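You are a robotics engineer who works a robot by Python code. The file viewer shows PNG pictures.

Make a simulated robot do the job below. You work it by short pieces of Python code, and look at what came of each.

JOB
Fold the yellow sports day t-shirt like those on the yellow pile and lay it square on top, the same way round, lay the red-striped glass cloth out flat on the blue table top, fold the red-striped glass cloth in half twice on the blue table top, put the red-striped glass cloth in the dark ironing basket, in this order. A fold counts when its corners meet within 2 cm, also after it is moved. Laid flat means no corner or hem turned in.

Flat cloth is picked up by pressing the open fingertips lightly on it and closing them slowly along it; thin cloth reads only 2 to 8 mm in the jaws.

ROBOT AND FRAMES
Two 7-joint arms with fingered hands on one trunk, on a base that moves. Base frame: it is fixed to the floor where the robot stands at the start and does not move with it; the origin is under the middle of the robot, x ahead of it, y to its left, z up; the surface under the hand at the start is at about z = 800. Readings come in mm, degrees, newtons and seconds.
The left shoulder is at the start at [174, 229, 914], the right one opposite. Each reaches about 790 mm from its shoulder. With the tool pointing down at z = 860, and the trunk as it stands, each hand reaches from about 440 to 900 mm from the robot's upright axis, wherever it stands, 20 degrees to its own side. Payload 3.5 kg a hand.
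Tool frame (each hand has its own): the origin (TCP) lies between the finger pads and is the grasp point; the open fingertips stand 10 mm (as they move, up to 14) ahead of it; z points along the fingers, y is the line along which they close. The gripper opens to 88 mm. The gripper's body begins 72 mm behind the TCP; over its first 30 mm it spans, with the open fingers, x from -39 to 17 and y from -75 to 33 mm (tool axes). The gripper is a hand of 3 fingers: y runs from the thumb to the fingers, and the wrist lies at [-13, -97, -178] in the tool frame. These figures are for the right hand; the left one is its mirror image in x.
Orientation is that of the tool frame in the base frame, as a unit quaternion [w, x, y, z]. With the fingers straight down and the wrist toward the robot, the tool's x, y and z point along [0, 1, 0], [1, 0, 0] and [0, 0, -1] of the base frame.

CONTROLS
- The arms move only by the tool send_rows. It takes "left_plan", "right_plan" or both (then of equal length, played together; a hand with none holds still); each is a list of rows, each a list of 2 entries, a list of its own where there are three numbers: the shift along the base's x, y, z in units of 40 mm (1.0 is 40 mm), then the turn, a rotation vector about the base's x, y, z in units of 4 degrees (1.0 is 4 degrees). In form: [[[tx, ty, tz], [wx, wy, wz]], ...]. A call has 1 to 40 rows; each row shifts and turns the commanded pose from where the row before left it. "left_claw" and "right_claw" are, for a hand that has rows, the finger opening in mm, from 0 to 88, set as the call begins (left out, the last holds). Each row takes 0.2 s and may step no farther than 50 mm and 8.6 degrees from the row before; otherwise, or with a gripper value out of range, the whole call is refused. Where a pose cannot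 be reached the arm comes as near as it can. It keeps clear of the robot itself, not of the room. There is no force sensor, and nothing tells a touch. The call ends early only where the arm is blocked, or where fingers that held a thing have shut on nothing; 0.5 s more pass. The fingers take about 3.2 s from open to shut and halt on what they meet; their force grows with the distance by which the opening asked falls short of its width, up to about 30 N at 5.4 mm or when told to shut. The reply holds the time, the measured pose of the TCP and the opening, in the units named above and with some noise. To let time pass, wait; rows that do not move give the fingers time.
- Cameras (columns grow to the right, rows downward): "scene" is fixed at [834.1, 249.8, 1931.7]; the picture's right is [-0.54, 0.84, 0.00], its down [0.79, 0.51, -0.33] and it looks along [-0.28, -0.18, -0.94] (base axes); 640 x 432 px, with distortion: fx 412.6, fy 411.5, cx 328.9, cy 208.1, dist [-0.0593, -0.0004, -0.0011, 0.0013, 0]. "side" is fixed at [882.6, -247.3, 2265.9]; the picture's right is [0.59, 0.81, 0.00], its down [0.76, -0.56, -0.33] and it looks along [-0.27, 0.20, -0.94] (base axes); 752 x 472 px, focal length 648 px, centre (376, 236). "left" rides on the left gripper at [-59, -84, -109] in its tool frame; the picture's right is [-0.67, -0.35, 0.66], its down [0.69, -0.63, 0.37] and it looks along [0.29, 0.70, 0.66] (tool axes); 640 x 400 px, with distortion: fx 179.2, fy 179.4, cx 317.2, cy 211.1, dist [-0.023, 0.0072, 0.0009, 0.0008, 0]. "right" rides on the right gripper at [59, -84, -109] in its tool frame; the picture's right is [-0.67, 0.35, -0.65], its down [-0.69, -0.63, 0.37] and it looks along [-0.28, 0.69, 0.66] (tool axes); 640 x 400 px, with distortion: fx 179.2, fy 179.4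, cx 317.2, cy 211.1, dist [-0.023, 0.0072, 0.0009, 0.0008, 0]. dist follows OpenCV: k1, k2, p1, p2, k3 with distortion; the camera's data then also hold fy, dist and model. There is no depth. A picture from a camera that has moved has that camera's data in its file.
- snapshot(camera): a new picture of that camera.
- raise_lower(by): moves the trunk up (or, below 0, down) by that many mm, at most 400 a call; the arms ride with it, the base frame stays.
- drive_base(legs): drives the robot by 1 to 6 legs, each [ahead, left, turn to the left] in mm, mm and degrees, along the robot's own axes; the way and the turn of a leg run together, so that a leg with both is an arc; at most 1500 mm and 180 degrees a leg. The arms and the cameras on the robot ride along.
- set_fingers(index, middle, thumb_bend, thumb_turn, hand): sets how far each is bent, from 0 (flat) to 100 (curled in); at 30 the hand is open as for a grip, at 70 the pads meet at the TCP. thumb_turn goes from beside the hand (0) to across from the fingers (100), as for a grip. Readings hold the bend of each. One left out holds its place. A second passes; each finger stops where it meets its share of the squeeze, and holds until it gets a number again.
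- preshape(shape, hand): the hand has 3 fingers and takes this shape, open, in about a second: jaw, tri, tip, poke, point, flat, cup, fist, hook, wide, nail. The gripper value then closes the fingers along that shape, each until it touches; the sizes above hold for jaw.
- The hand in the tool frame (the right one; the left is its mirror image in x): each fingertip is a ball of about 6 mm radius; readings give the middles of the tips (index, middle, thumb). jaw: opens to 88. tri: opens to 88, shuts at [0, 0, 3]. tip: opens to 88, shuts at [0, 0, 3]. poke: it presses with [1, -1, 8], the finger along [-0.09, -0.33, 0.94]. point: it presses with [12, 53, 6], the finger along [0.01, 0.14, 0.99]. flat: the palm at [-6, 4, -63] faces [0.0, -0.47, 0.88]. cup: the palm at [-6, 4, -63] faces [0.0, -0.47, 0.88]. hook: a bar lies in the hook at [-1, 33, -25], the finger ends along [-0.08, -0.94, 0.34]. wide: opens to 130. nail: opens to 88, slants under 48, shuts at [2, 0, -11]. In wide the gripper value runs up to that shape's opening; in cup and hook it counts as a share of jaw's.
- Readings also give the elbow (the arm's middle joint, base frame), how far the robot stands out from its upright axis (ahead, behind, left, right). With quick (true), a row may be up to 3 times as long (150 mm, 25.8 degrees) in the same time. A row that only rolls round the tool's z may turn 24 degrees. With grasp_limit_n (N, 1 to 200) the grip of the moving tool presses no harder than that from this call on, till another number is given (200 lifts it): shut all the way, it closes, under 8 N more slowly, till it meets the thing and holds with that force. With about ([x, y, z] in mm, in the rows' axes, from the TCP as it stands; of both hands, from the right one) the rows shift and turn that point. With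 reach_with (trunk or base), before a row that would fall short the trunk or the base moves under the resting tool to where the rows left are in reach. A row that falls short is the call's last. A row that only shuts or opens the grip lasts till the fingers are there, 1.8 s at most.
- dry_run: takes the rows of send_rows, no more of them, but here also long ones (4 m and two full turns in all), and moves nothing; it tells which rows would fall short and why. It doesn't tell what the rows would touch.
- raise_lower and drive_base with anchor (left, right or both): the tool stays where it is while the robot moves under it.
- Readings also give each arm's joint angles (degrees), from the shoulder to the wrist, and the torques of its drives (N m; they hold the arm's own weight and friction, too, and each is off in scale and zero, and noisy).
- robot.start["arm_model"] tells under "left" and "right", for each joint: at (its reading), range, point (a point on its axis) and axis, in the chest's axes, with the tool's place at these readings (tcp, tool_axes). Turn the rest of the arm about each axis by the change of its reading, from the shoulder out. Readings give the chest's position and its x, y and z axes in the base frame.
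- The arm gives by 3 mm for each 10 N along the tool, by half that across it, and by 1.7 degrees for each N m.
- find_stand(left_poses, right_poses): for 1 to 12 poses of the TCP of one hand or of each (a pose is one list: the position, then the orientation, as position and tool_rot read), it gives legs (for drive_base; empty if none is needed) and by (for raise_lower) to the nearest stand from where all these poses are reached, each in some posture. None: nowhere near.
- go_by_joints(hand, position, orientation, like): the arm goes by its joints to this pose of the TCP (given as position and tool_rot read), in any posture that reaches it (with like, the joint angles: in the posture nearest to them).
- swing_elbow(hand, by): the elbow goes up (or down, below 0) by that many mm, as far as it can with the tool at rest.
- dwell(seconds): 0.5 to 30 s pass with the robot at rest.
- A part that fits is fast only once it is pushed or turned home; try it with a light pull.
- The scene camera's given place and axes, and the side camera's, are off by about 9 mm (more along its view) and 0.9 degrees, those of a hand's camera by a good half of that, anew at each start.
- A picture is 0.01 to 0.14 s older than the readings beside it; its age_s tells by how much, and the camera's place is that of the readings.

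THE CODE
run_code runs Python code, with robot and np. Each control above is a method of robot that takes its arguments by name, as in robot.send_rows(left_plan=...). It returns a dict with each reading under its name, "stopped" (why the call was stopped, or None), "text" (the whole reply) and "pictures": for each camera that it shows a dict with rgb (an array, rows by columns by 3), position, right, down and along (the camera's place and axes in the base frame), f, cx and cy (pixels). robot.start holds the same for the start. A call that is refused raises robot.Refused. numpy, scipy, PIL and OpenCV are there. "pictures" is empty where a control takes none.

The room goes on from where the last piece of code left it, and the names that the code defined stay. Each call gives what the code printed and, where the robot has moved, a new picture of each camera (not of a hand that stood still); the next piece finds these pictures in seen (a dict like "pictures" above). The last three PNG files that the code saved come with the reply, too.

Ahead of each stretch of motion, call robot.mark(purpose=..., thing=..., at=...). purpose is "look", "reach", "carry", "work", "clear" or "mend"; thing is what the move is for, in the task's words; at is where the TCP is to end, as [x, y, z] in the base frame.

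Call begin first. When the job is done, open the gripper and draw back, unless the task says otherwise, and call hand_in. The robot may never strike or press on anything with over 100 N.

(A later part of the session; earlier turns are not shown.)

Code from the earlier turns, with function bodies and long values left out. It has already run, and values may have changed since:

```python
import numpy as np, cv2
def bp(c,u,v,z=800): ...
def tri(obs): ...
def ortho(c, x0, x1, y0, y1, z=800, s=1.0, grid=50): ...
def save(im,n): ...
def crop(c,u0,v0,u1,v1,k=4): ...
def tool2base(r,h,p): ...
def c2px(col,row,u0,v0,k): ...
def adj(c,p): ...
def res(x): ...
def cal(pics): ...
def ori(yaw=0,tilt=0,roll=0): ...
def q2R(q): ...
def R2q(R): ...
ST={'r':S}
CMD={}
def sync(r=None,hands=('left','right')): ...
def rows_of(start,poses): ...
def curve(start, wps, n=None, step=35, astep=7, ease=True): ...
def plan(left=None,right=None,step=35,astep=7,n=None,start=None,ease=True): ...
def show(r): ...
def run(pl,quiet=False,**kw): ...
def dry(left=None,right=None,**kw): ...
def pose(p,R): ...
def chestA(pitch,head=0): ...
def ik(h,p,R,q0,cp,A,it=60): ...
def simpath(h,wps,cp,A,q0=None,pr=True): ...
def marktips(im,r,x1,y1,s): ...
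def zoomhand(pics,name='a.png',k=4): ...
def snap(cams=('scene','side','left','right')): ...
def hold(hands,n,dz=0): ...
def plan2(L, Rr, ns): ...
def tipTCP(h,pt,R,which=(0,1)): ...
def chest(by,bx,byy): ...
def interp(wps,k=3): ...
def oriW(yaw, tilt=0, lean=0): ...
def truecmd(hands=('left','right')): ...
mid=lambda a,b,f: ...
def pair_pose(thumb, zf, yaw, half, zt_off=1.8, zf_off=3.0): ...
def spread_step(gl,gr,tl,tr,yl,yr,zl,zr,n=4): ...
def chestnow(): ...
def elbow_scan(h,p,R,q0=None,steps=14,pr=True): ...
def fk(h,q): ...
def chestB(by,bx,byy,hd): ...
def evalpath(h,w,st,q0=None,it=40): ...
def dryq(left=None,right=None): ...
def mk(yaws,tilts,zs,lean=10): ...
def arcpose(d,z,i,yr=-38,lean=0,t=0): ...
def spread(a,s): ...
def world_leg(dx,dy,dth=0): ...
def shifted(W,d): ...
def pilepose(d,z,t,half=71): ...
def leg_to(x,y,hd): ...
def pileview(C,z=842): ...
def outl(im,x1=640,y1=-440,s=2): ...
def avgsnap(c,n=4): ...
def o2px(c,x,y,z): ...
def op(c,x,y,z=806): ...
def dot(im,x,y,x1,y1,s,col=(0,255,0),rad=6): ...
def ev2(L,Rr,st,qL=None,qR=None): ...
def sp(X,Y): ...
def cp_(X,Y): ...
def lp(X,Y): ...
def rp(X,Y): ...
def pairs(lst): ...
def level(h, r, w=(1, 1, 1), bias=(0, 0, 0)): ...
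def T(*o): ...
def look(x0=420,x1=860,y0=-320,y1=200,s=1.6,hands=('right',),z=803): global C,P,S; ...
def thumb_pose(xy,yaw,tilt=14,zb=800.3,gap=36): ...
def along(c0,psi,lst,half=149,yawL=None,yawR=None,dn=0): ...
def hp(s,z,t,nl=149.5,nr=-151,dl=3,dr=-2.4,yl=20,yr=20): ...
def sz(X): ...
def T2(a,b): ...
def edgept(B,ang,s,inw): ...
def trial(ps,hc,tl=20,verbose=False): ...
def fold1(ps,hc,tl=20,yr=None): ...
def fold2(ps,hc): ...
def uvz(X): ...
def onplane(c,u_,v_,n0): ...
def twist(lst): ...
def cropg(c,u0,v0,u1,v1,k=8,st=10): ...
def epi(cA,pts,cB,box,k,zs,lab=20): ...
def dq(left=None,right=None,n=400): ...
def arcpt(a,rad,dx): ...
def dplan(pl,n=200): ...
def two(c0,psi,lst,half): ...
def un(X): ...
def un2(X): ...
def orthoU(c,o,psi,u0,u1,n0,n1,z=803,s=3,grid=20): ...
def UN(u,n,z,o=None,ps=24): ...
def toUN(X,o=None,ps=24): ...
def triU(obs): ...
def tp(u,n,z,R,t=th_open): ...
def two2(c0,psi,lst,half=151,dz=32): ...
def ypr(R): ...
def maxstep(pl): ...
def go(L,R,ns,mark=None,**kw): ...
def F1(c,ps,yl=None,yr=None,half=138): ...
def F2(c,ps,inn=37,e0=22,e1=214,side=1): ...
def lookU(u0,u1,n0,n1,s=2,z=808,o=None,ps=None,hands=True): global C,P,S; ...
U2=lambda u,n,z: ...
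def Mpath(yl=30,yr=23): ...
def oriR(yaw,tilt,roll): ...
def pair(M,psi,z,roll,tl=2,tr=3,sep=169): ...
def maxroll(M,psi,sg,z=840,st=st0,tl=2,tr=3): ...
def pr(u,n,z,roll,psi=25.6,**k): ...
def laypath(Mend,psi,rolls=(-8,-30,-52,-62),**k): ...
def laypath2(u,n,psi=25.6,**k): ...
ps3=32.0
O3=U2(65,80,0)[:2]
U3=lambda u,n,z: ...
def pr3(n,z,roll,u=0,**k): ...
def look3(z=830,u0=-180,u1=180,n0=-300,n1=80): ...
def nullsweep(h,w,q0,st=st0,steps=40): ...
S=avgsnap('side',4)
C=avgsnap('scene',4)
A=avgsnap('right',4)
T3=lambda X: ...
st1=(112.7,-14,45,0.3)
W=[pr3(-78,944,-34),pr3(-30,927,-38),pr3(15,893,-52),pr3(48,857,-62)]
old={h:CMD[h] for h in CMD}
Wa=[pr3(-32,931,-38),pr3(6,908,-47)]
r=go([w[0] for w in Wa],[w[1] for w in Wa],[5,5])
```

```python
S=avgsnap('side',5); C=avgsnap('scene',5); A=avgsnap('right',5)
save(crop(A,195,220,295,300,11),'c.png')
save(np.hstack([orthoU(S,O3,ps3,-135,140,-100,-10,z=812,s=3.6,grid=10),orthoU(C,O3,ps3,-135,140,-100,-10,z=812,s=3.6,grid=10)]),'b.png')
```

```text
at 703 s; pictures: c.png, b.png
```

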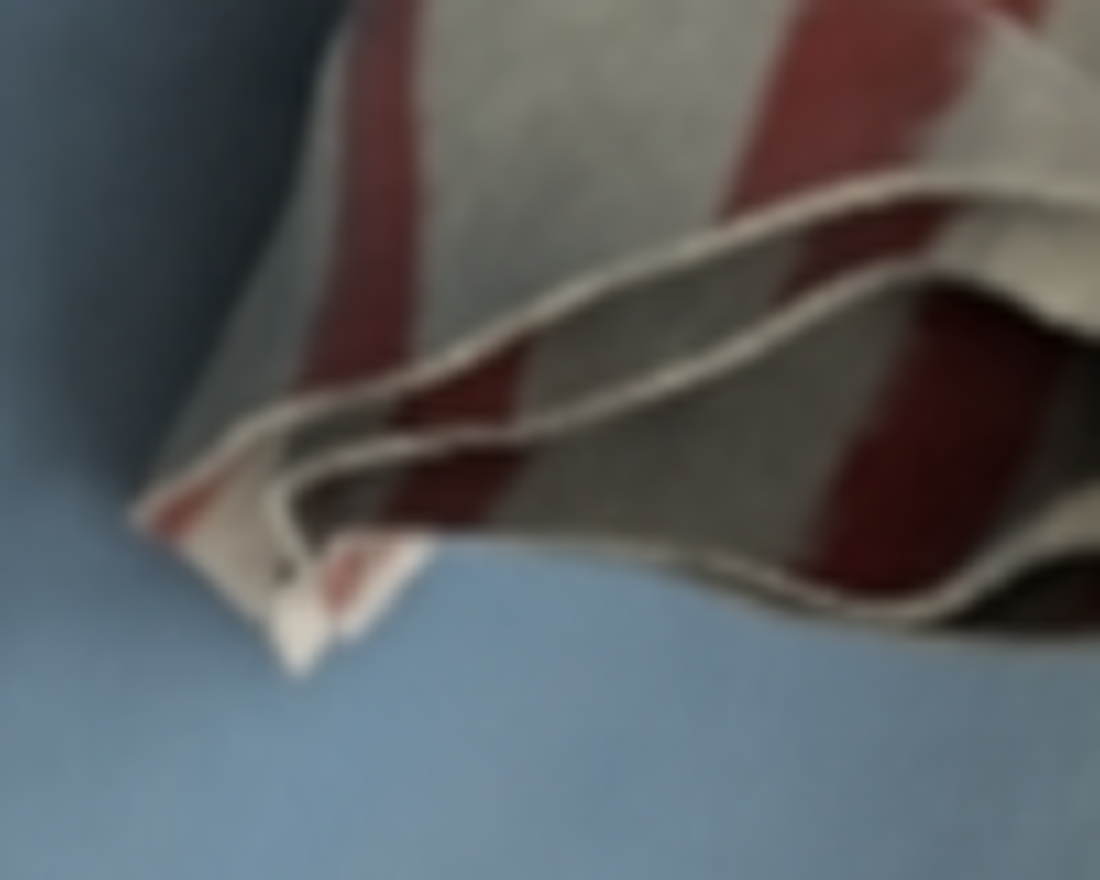

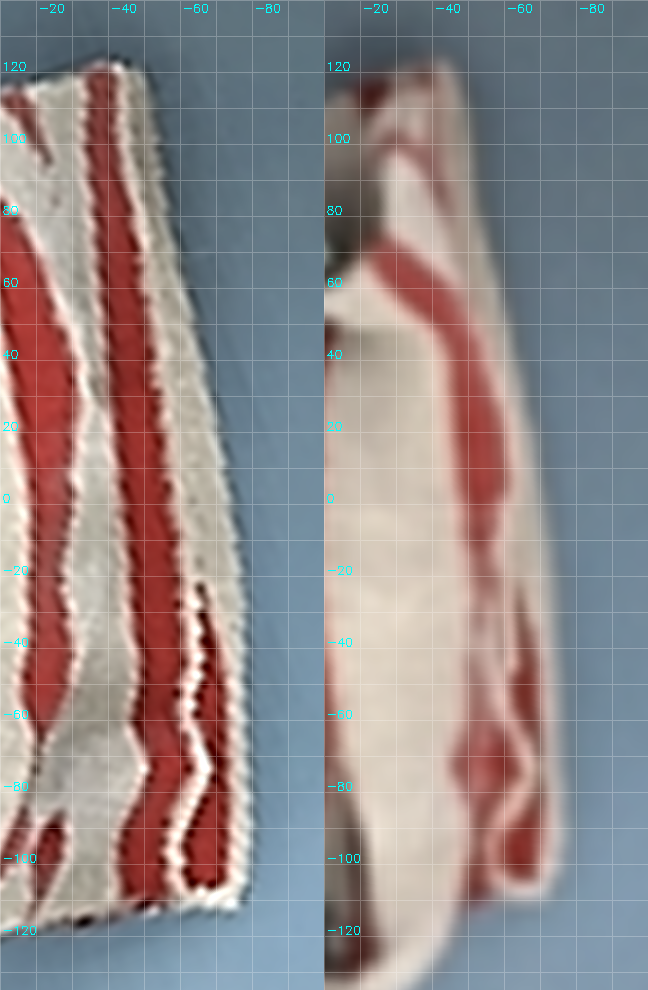

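```python
Wa=[pr3(38,875,-52)]
r=go([w[0] for w in Wa],[w[1] for w in Wa],[6])
print(r['left_elbow'],r['right_elbow'])
look3(z=812,n0=-180,n1=160)
A=avgsnap('right',5)
save(crop(A,195,190,335,330,7),'b.png')
```

```text
t 704.8 stopped: None base [-11.8, 47.4, 0.3] chest [47.6, 48.8, 1037.8]
  left [637.1, 76.7, 874.4] cmd [636.7  76.  875. ] gap 0.0 tips [[-6.6, 5.0, 4.1], [9.0, 1.8, 3.8], [-0.3, -6.4, 4.0]] J [76.3, 44.5, -57.1, 106.9, 41.7, -81.4, 155.0] T [13.99, 3.85, 5.88, 1.54, -0.43, -0.04, 0.03]
  right [493.8, -14.1, 874.8] cmd [493.4 -13.5 875. ] gap 0.0 tips [[4.7, 1.9, 3.4], [-9.6, 1.1, 3.4], [1.6, -9.8, 3.1]] J [140.7, 26.9, -119.8, 123.6, -156.7, 102.5, -127.8] T [9.82, 3.98, 3.81, -1.26, -0.23, 0.22, 0.03]
[362.0, 411.0, 946.0] [359.0, -140.0, 1213.0]
at 705 s; pictures: scene, right, left, side, a.png, c.png, b.png
```

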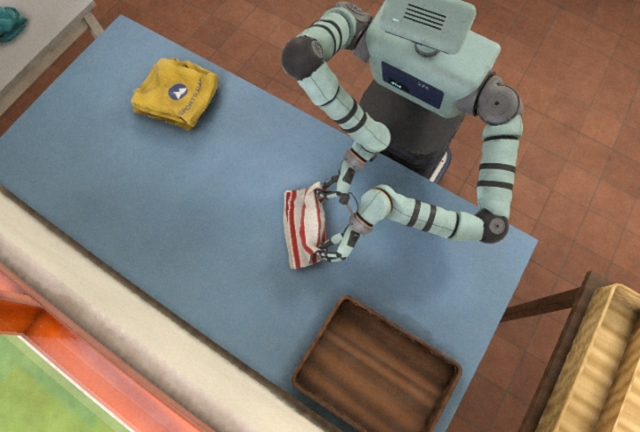

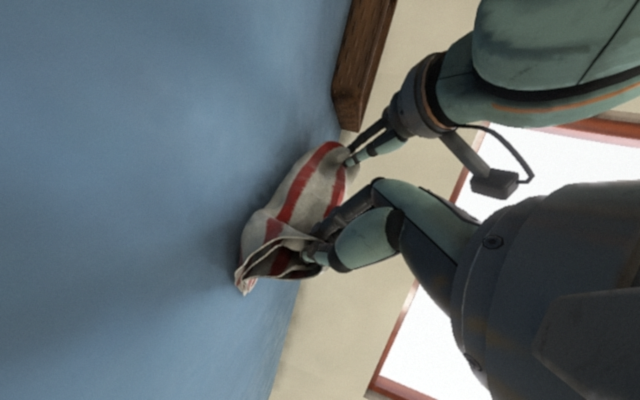

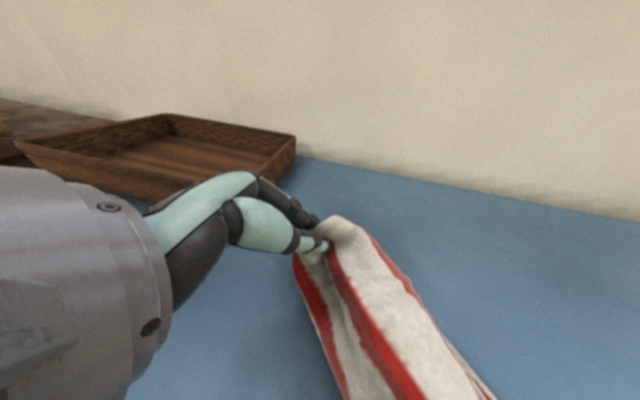

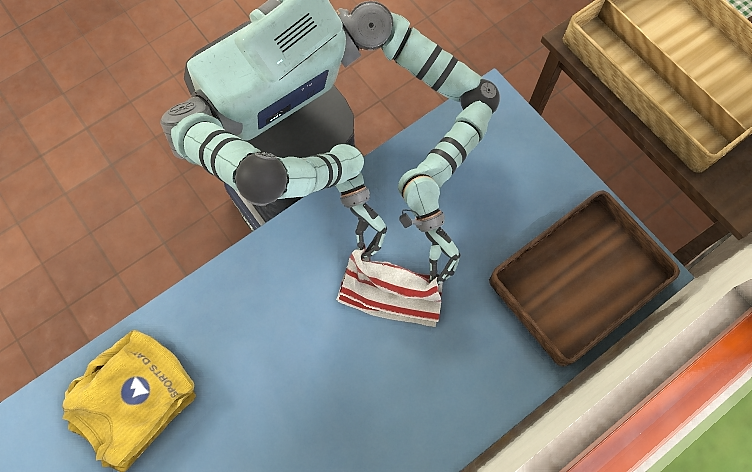

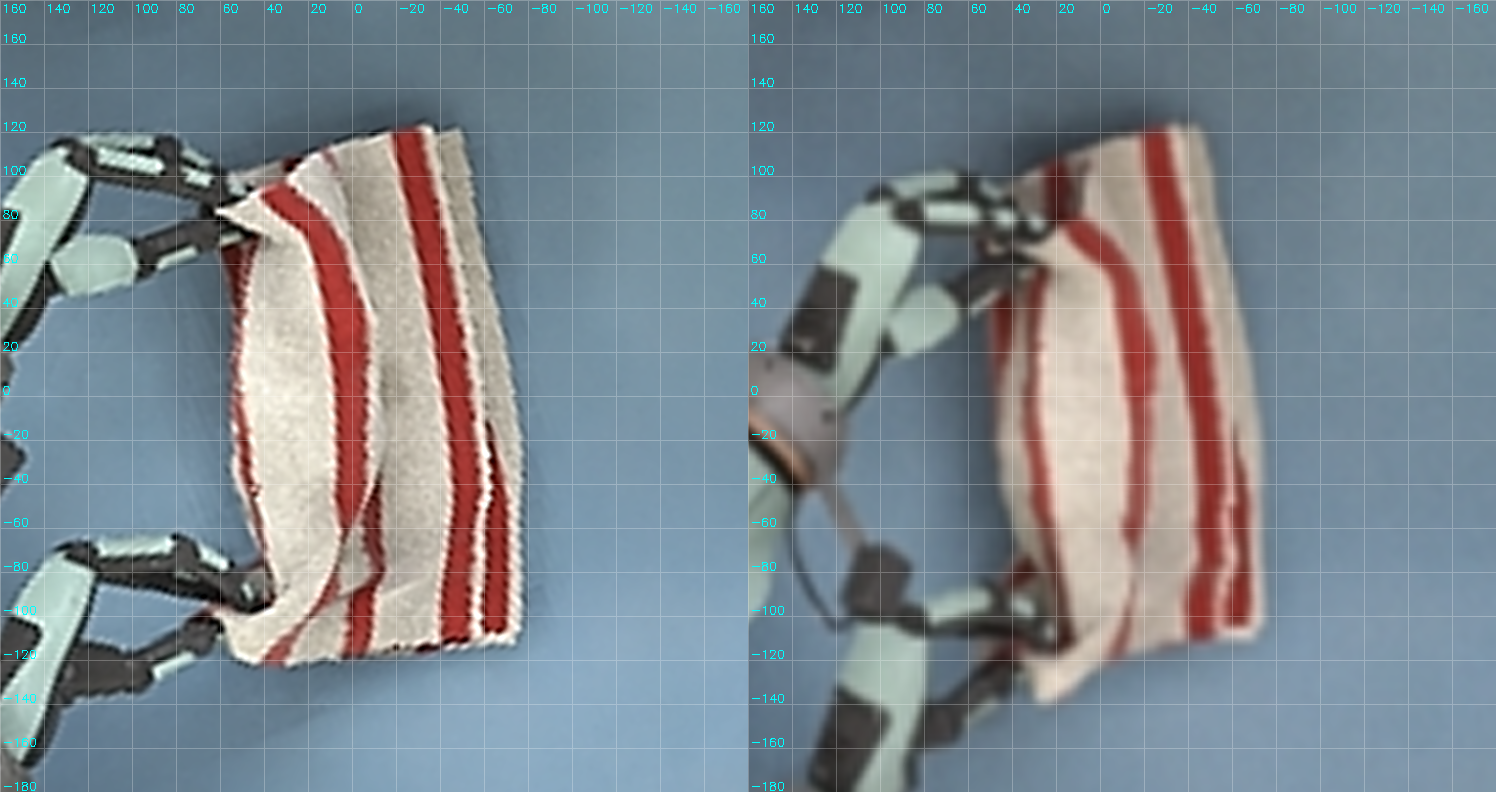

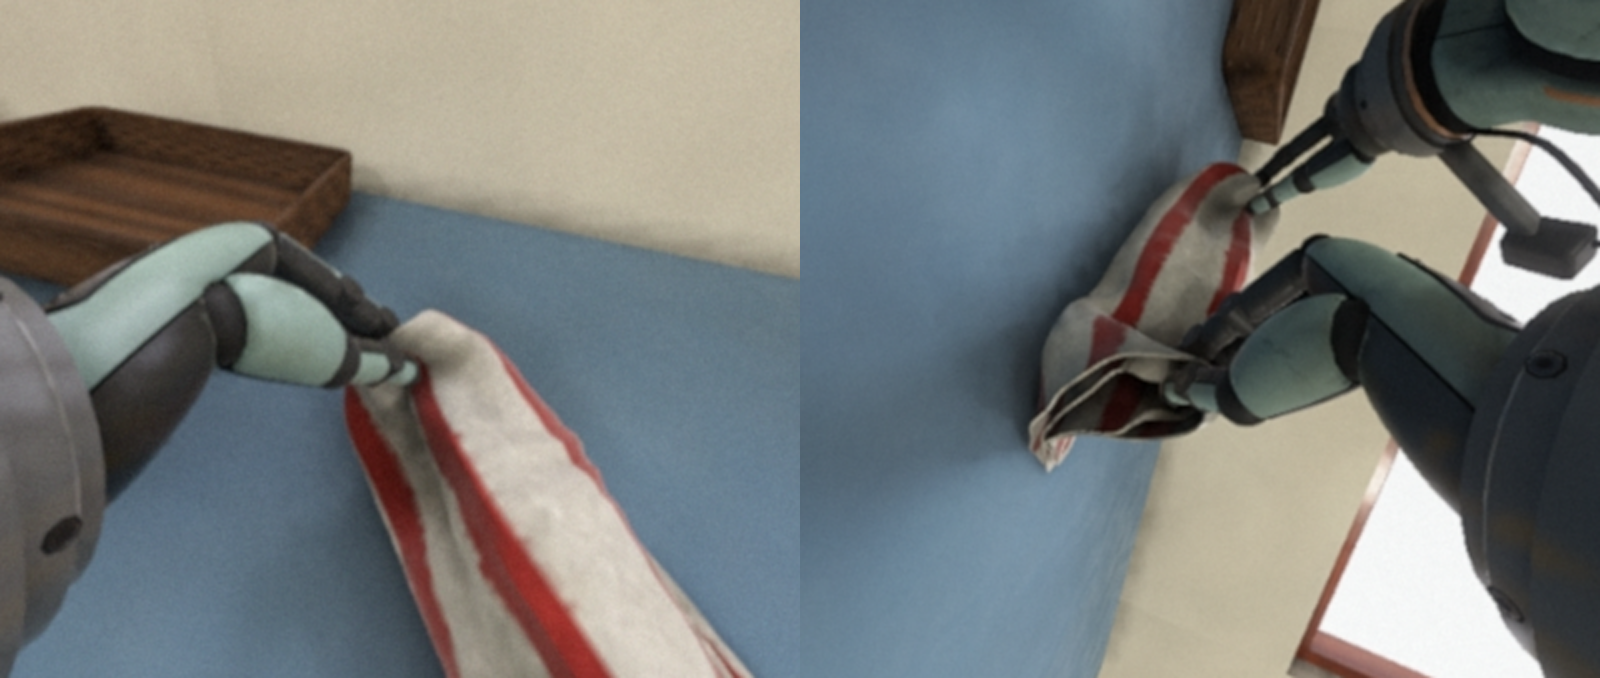

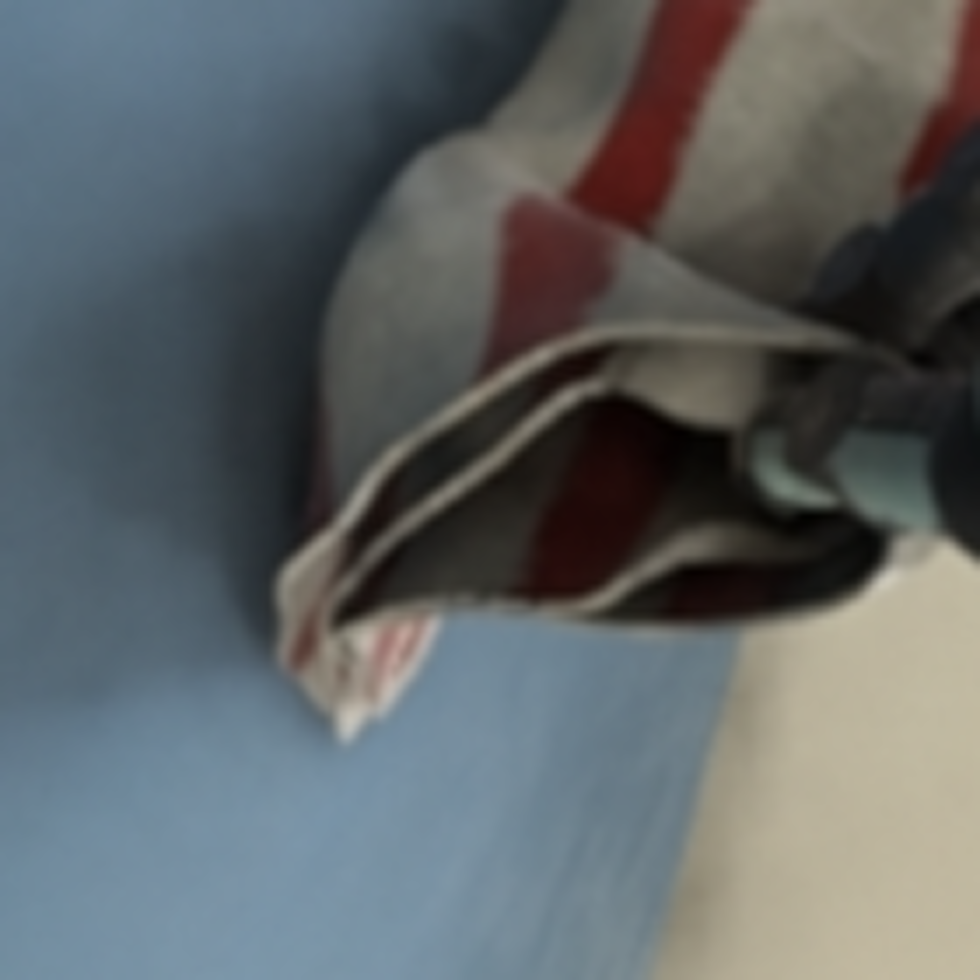

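```python
Wa=[pr3(66,842,-46)]
r=go([w[0] for w in Wa],[w[1] for w in Wa],[6])
print(r['left_elbow'],r['right_elbow'])
look3(z=812,n0=-160,n1=160)
A=avgsnap('right',5)
save(crop(A,215,190,355,330,7),'b.png')
```

```text
t 706.7 stopped: None base [-11.8, 47.4, 0.3] chest [47.2, 48.8, 1038.3]
  left [621.6, 100.6, 841.8] cmd [621.9  99.8 842. ] gap 0.0 tips [[-6.6, 5.0, 4.1], [9.0, 1.8, 3.8], [-0.3, -6.4, 4.0]] J [73.7, 47.2, -58.6, 109.5, 43.6, -83.5, 153.2] T [13.61, 3.67, 5.8, 1.3, -0.36, -0.07, 0.01]
  right [478.4, 10.1, 842.0] cmd [478.6  10.2 842. ] gap 0.0 tips [[4.7, 1.9, 3.4], [-9.6, 1.1, 3.4], [1.6, -9.8, 3.1]] J [138.0, 22.4, -119.1, 121.6, -155.0, 99.4, -120.4] T [9.3, 4.12, 3.87, -1.01, -0.25, 0.17, 0.02]
[352.0, 427.0, 941.0] [366.0, -119.0, 1195.0]
at 707 s; pictures: scene, right, left, side, a.png, c.png, b.png
```

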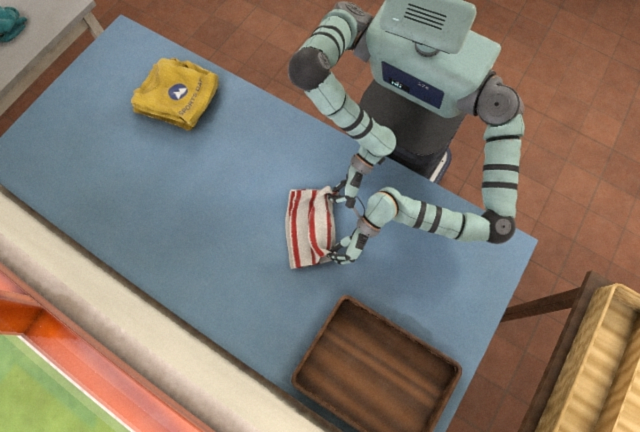

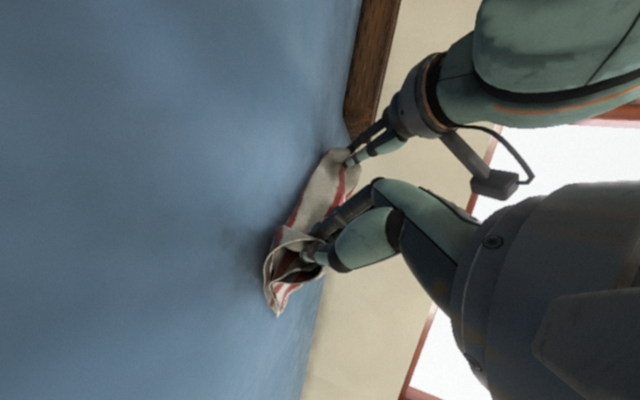

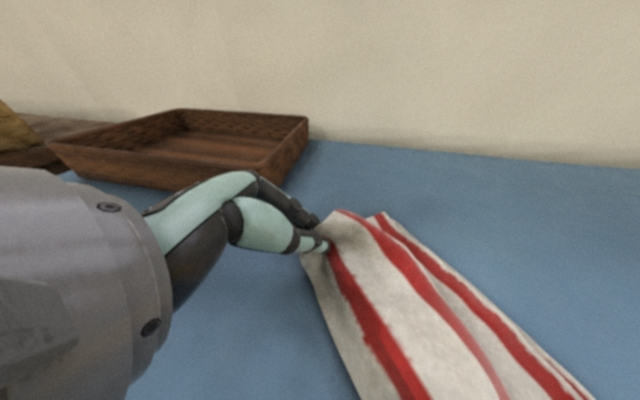

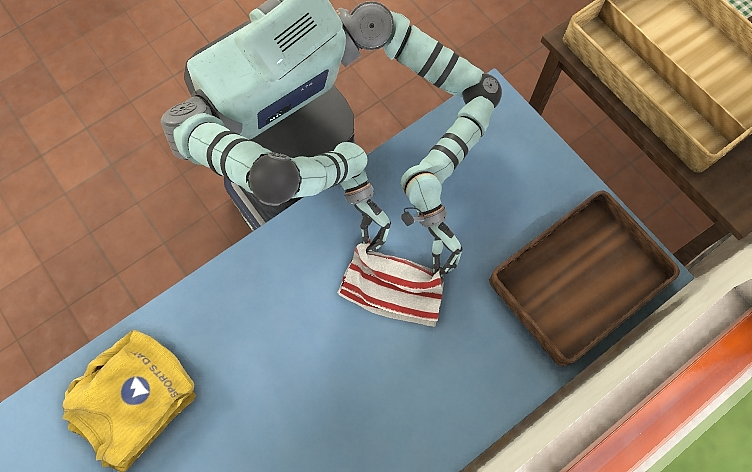

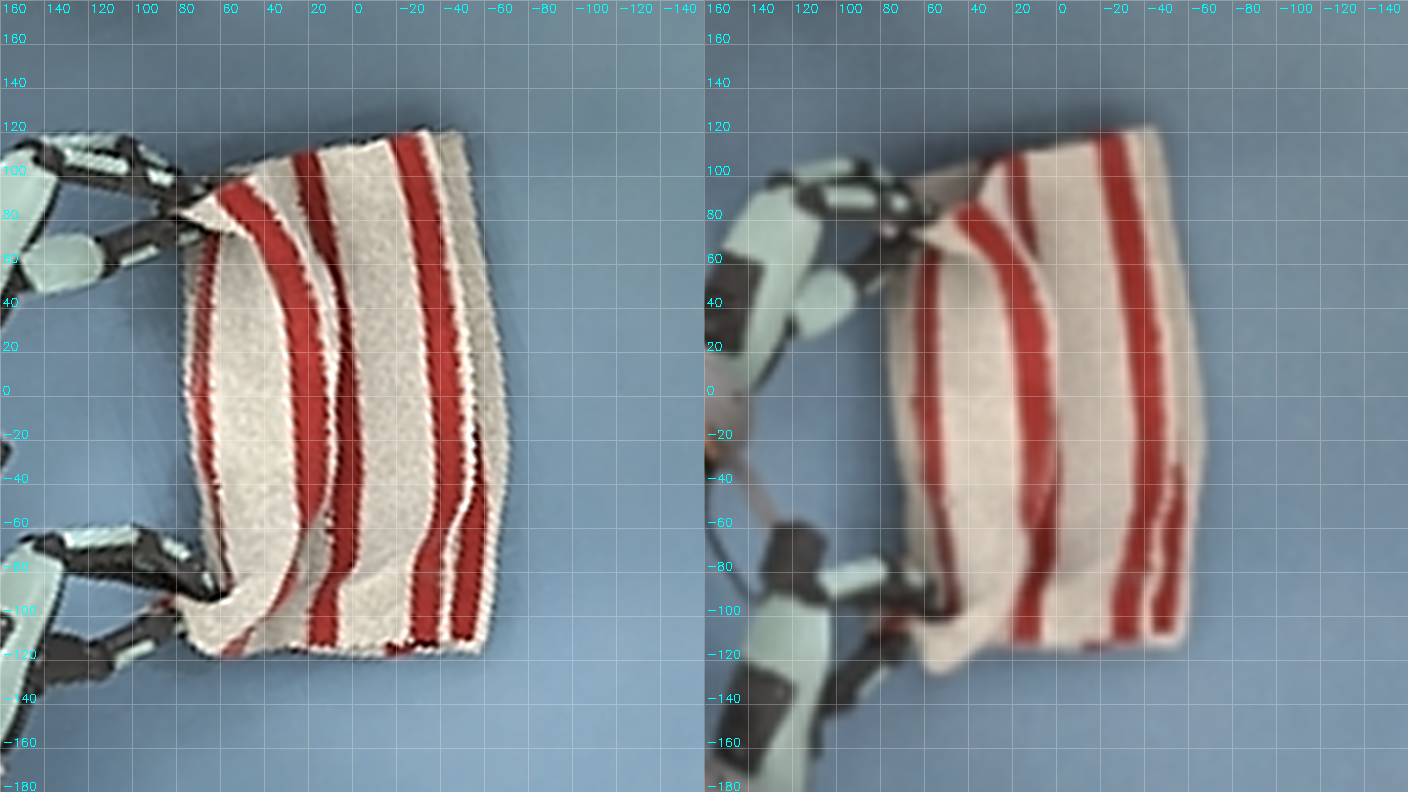

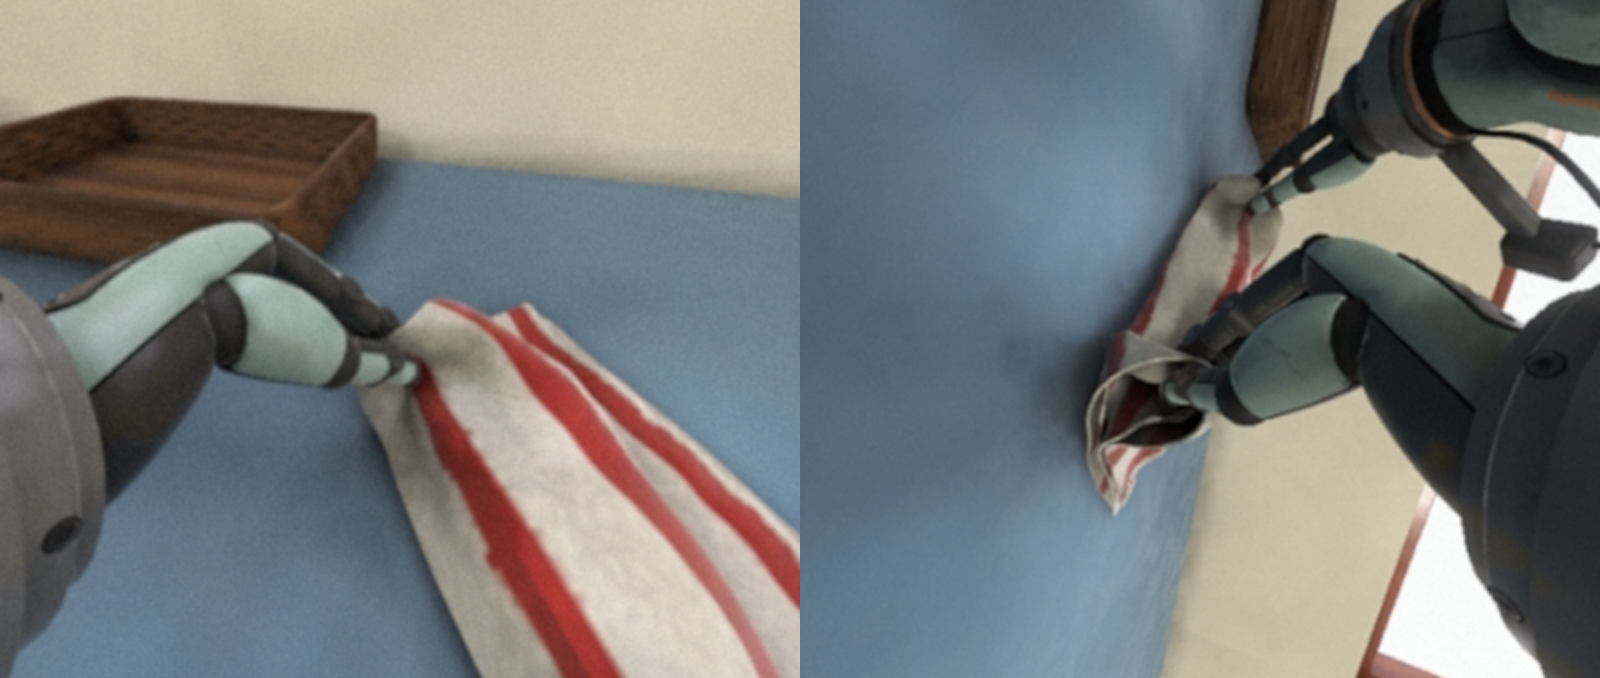

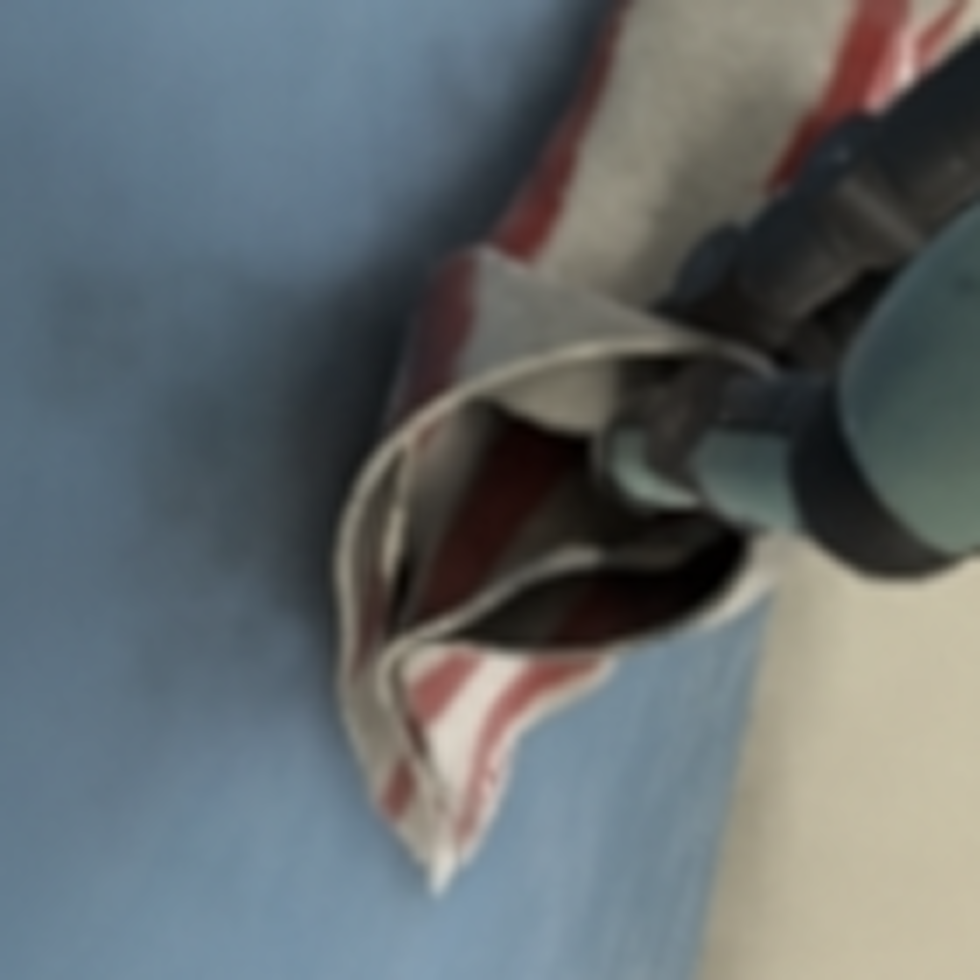

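```python
Wa=[pr3(88,872,-42,sep=175),pr3(90,935,-15,sep=200)]
pl=plan2([w[0] for w in Wa],[w[1] for w in Wa],[4,5]); print(dplan(pl),maxstep(pl))
if 'every row' in dplan(pl):
    robot.mark(purpose='clear',thing='red-striped glass cloth',at=[float(round(x)) for x in Wa[-1][0][0]])
    r=run(hold(('left','right'),4),left_claw=30,right_claw=30)
    r=go([w[0] for w in Wa],[w[1] for w in Wa],[4,5])
    print(r['left_elbow'],r['right_elbow'])
    look3(z=812,n0=-140,n1=160)
```

```text
every row is in reach (np.float64(15.4), np.float64(5.4))
t 708.9 stopped: None base [-11.8, 47.4, 0.3] chest [47.3, 49.0, 1038.3]
  left [621.7, 100.6, 841.9] cmd [621.9  99.8 842. ] gap 31.4 tips [[-4.9, 20.3, 3.0], [8.5, 20.7, 3.0], [-0.2, -22.3, 1.4]] J [73.7, 47.2, -58.6, 109.5, 43.6, -83.5, 153.2] T [13.28, 4.18, 5.78, 1.58, -0.4, -0.05, 0.02]
  right [478.6, 10.2, 841.5] cmd [478.6  10.2 842. ] gap 31.1 tips [[5.1, 21.1, 3.5], [-7.8, 20.9, 3.8], [-0.1, -22.1, 2.0]] J [138.0, 22.3, -119.1, 121.6, -155.0, 99.4, -120.3] T [9.34, 3.79, 3.99, -1.13, -0.22, 0.24, 0.04]
t 711.3 stopped: None base [-11.9, 47.4, 0.3] chest [47.1, 48.7, 1039.2]
  left [622.6, 128.4, 935.4] cmd [622.3 128.3 935. ] gap 31.4 tips [[-4.9, 20.3, 3.0], [8.5, 20.7, 3.0], [-0.2, -22.3, 1.4]] J [98.4, 46.0, -61.2, 97.7, 89.7, -116.7, 142.8] T [14.9, 3.91, 6.01, 0.35, -0.42, -0.1, 0.05]
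  right [453.1, 22.0, 935.1] cmd [452.7  22.3 935. ] gap 31.1 tips [[5.1, 21.1, 3.5], [-7.8, 20.9, 3.8], [-0.1, -22.1, 2.0]] J [134.6, 52.0, -97.1, 129.9, -137.0, 82.6, -123.5] T [9.42, 1.78, 5.61, -2.09, -0.34, 0.04, 0.06]
[389.0, 384.0, 1054.0] [348.0, -269.0, 1213.0]
at 711 s; pictures: scene, right, left, side, a.png, c.png
```

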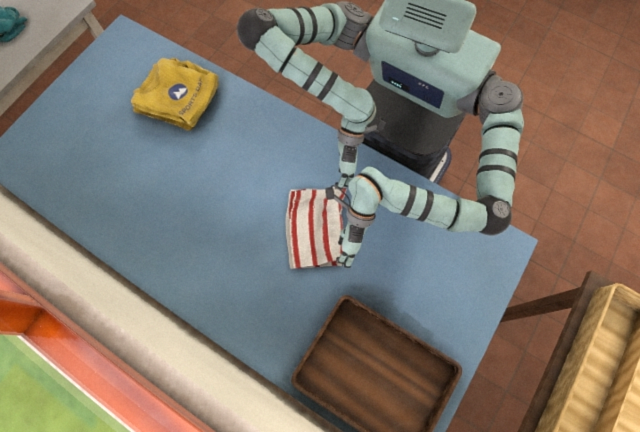

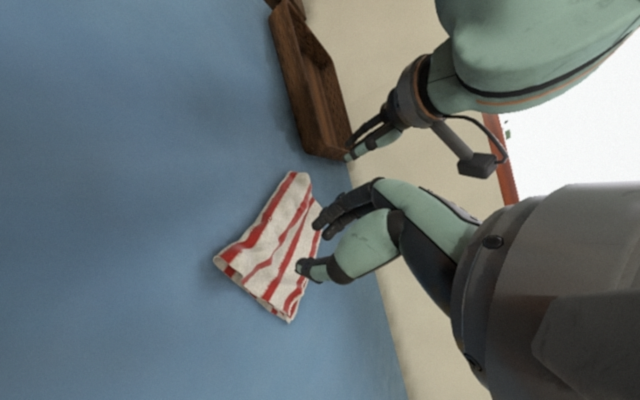

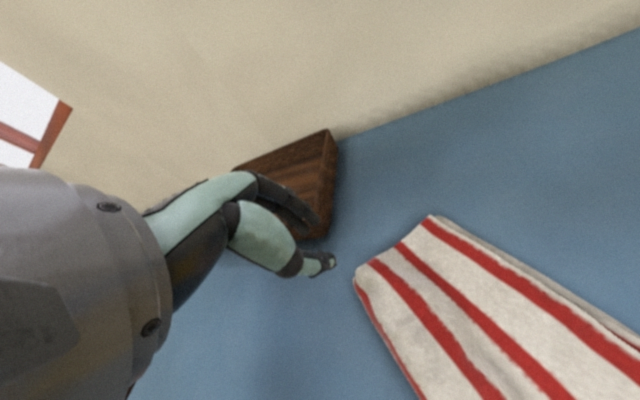

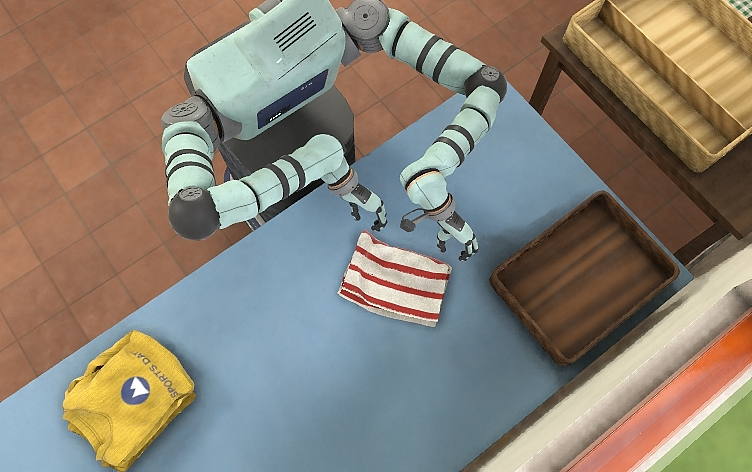

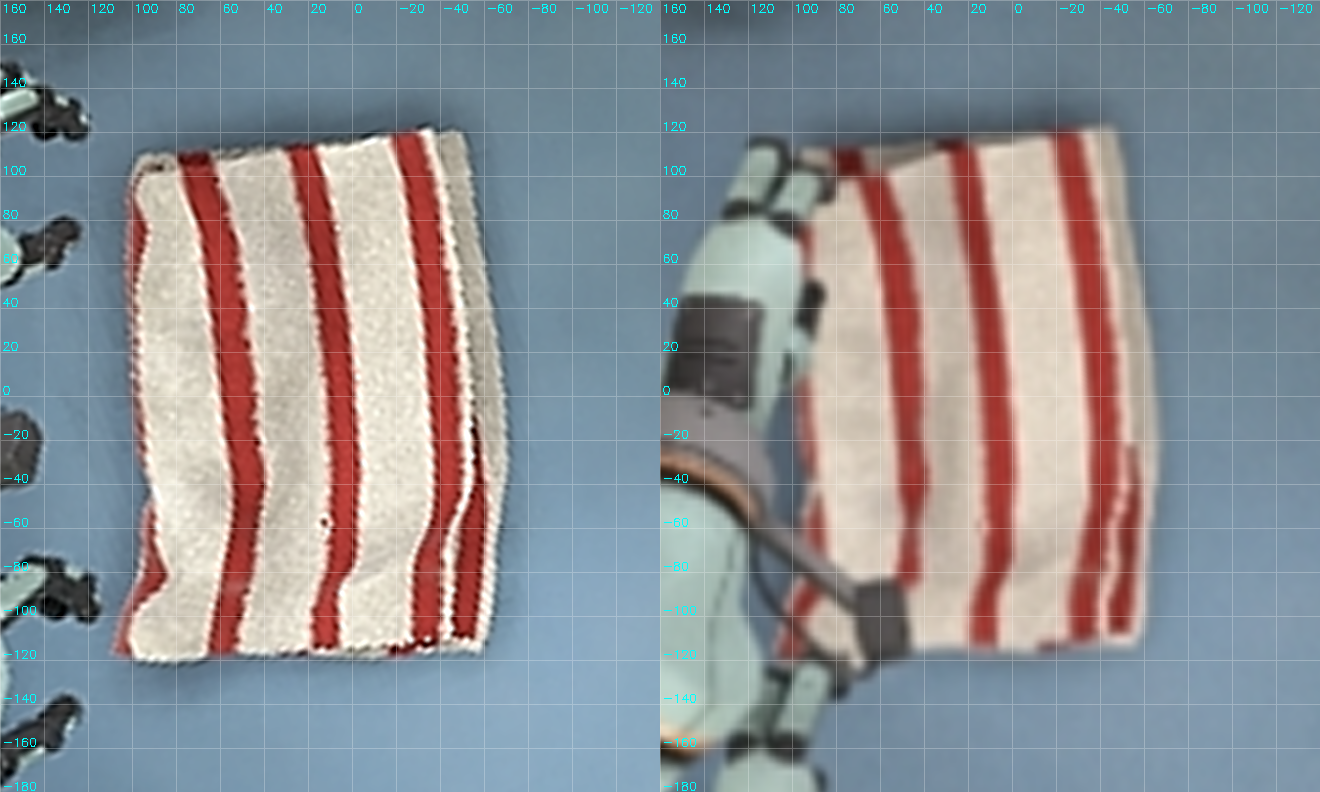

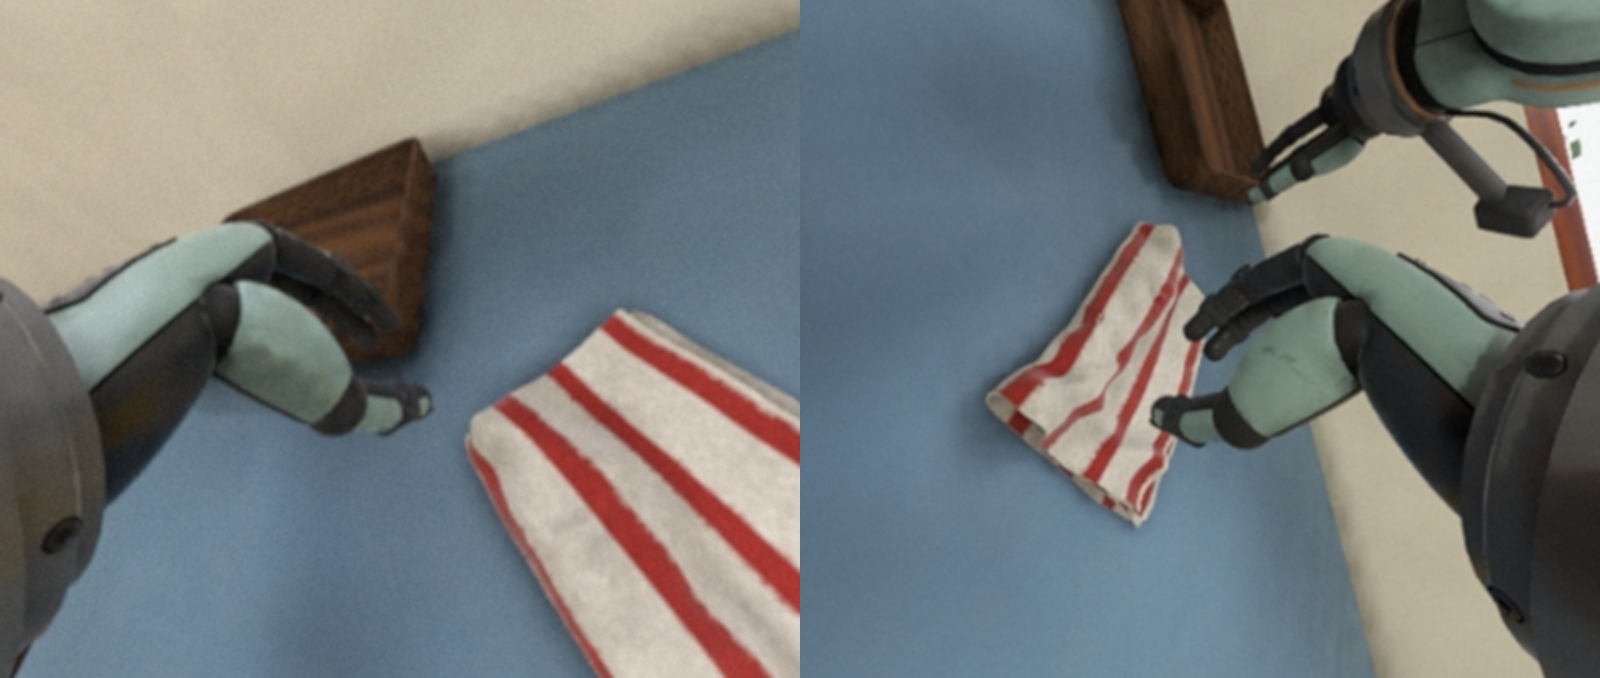

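```python
S=avgsnap('side',8); C=avgsnap('scene',8); A=avgsnap('right',8); B=avgsnap('left',4)
save(crop(A,205,235,315,330,11),'c.png')
save(np.hstack([orthoU(c_,O3,ps3,-130,-70,-75,-10,z=811,s=8,grid=10) for c_ in (S,C,A)]),'b.png')
save(np.hstack([orthoU(c_,O3,ps3,80,140,-65,0,z=815,s=8,grid=10) for c_ in (S,C,B)]),'a.png')
```

```text
at 711 s; pictures: c.png, b.png, a.png
```

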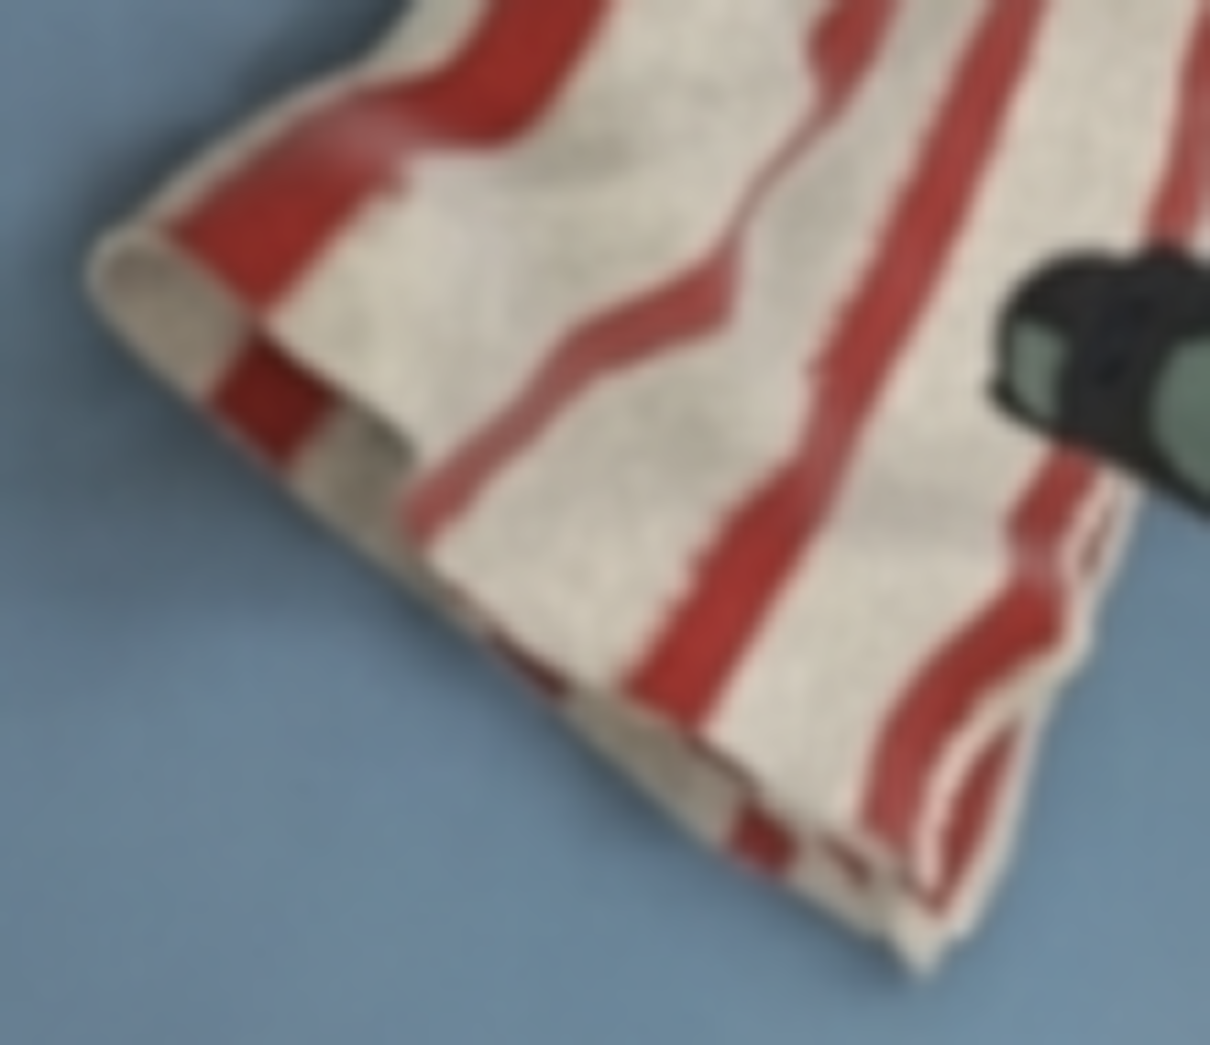

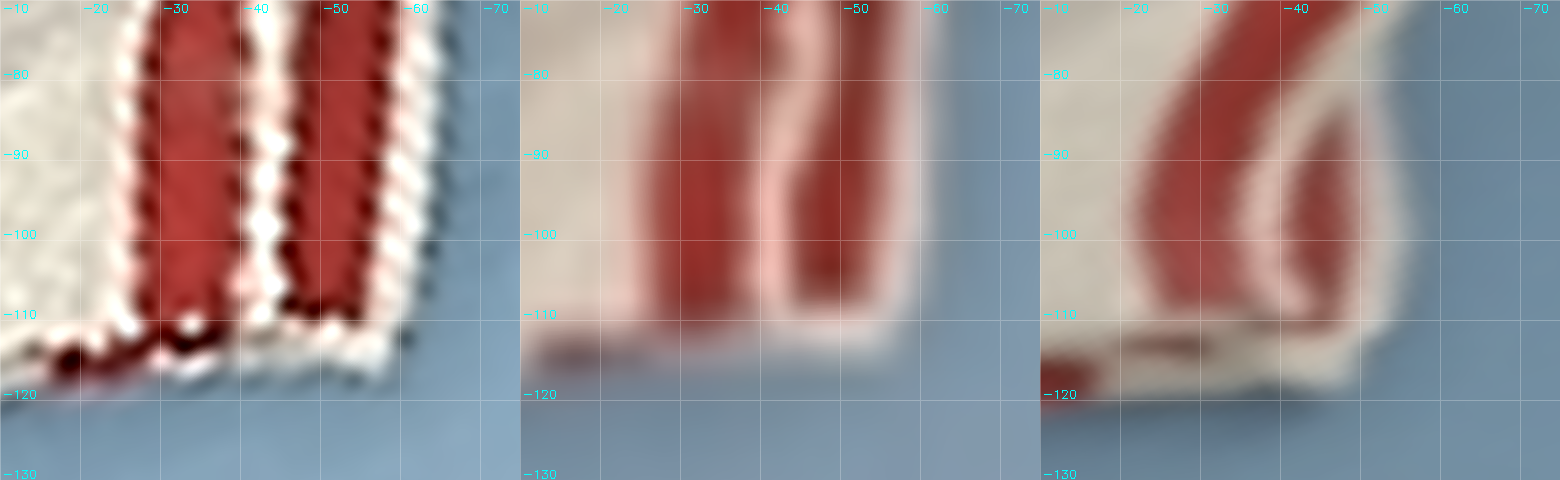

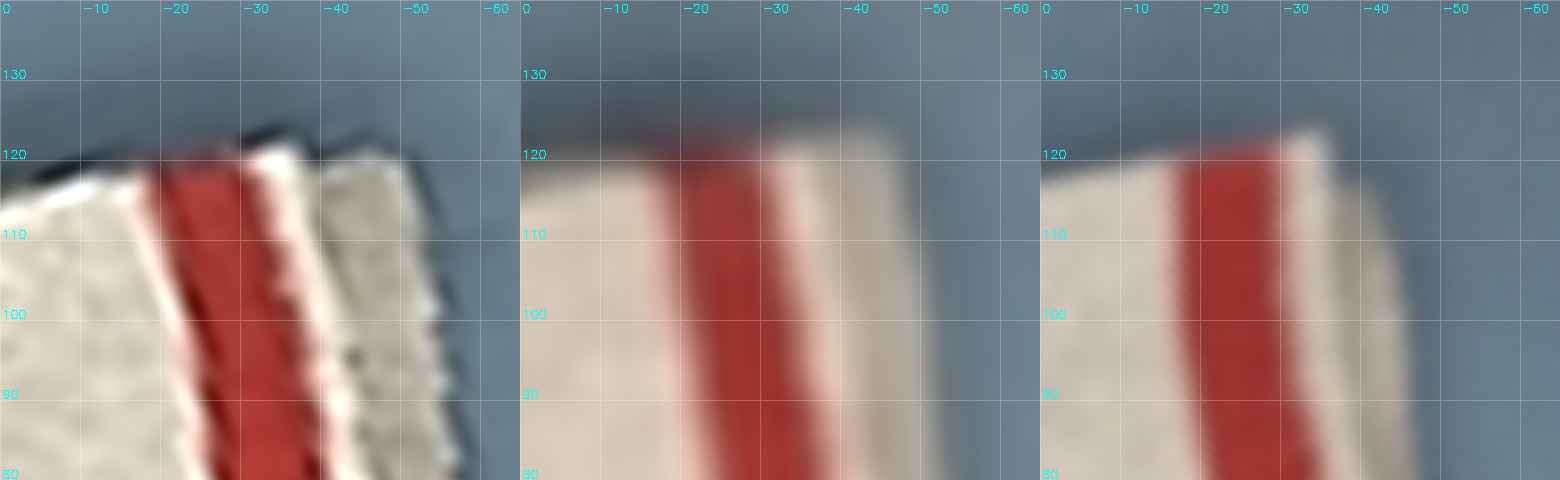

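```python
Y3=ps3-90
Lw=[(U3(95,100,925),ori(-15,0)),(U3(80,105,885),ori(Y3,0))]
Rw=[(U3(-100,35,915),ori(-15,0)),(U3(-96,-40,845),ori(Y3,-1.5))]
pl=plan2(Lw,Rw,[7,7]); print(maxstep(pl),dplan(pl))
r=go(Lw,Rw,[7,7],mark=('reach',))
if r:
    print(r['left_elbow'],r['right_elbow'])
    look3(z=812,n0=-140,n1=160)
    A=avgsnap('right',6)
    save(np.hstack([orthoU(c_,O3,ps3,-130,-60,-80,0,z=809,s=7,grid=10) for c_ in (S,C,A)]),'b.png')
```

```text
(np.float64(17.9), np.float64(7.0)) every row is in reach
t 715.0 stopped: None base [-11.9, 47.4, 0.3] chest [47.5, 48.4, 1039.2]
  left [597.6, 130.3, 884.4] cmd [597.4 130.4 885. ] gap 31.4 tips [[-4.9, 20.3, 3.0], [8.5, 20.7, 3.0], [-0.2, -22.3, 1.4]] J [80.7, 47.7, -42.8, 90.6, 104.1, -85.1, 20.0] T [14.96, 4.75, 5.79, 1.36, 0.09, 0.25, 0.08]
  right [524.8, -86.1, 844.1] cmd [525.  -85.8 845. ] gap 30.7 tips [[5.1, 21.1, 3.5], [-7.8, 20.9, 3.8], [-0.1, -22.1, 2.0]] J [121.3, 47.5, -104.3, 107.6, -135.3, 111.3, -74.5] T [11.24, 2.49, 6.26, -1.14, -0.22, 0.13, 0.01]
[366.0, 421.0, 981.0] [381.0, -264.0, 1147.0]
at 715 s; pictures: scene, right, left, side, a.png, c.png, b.png
```

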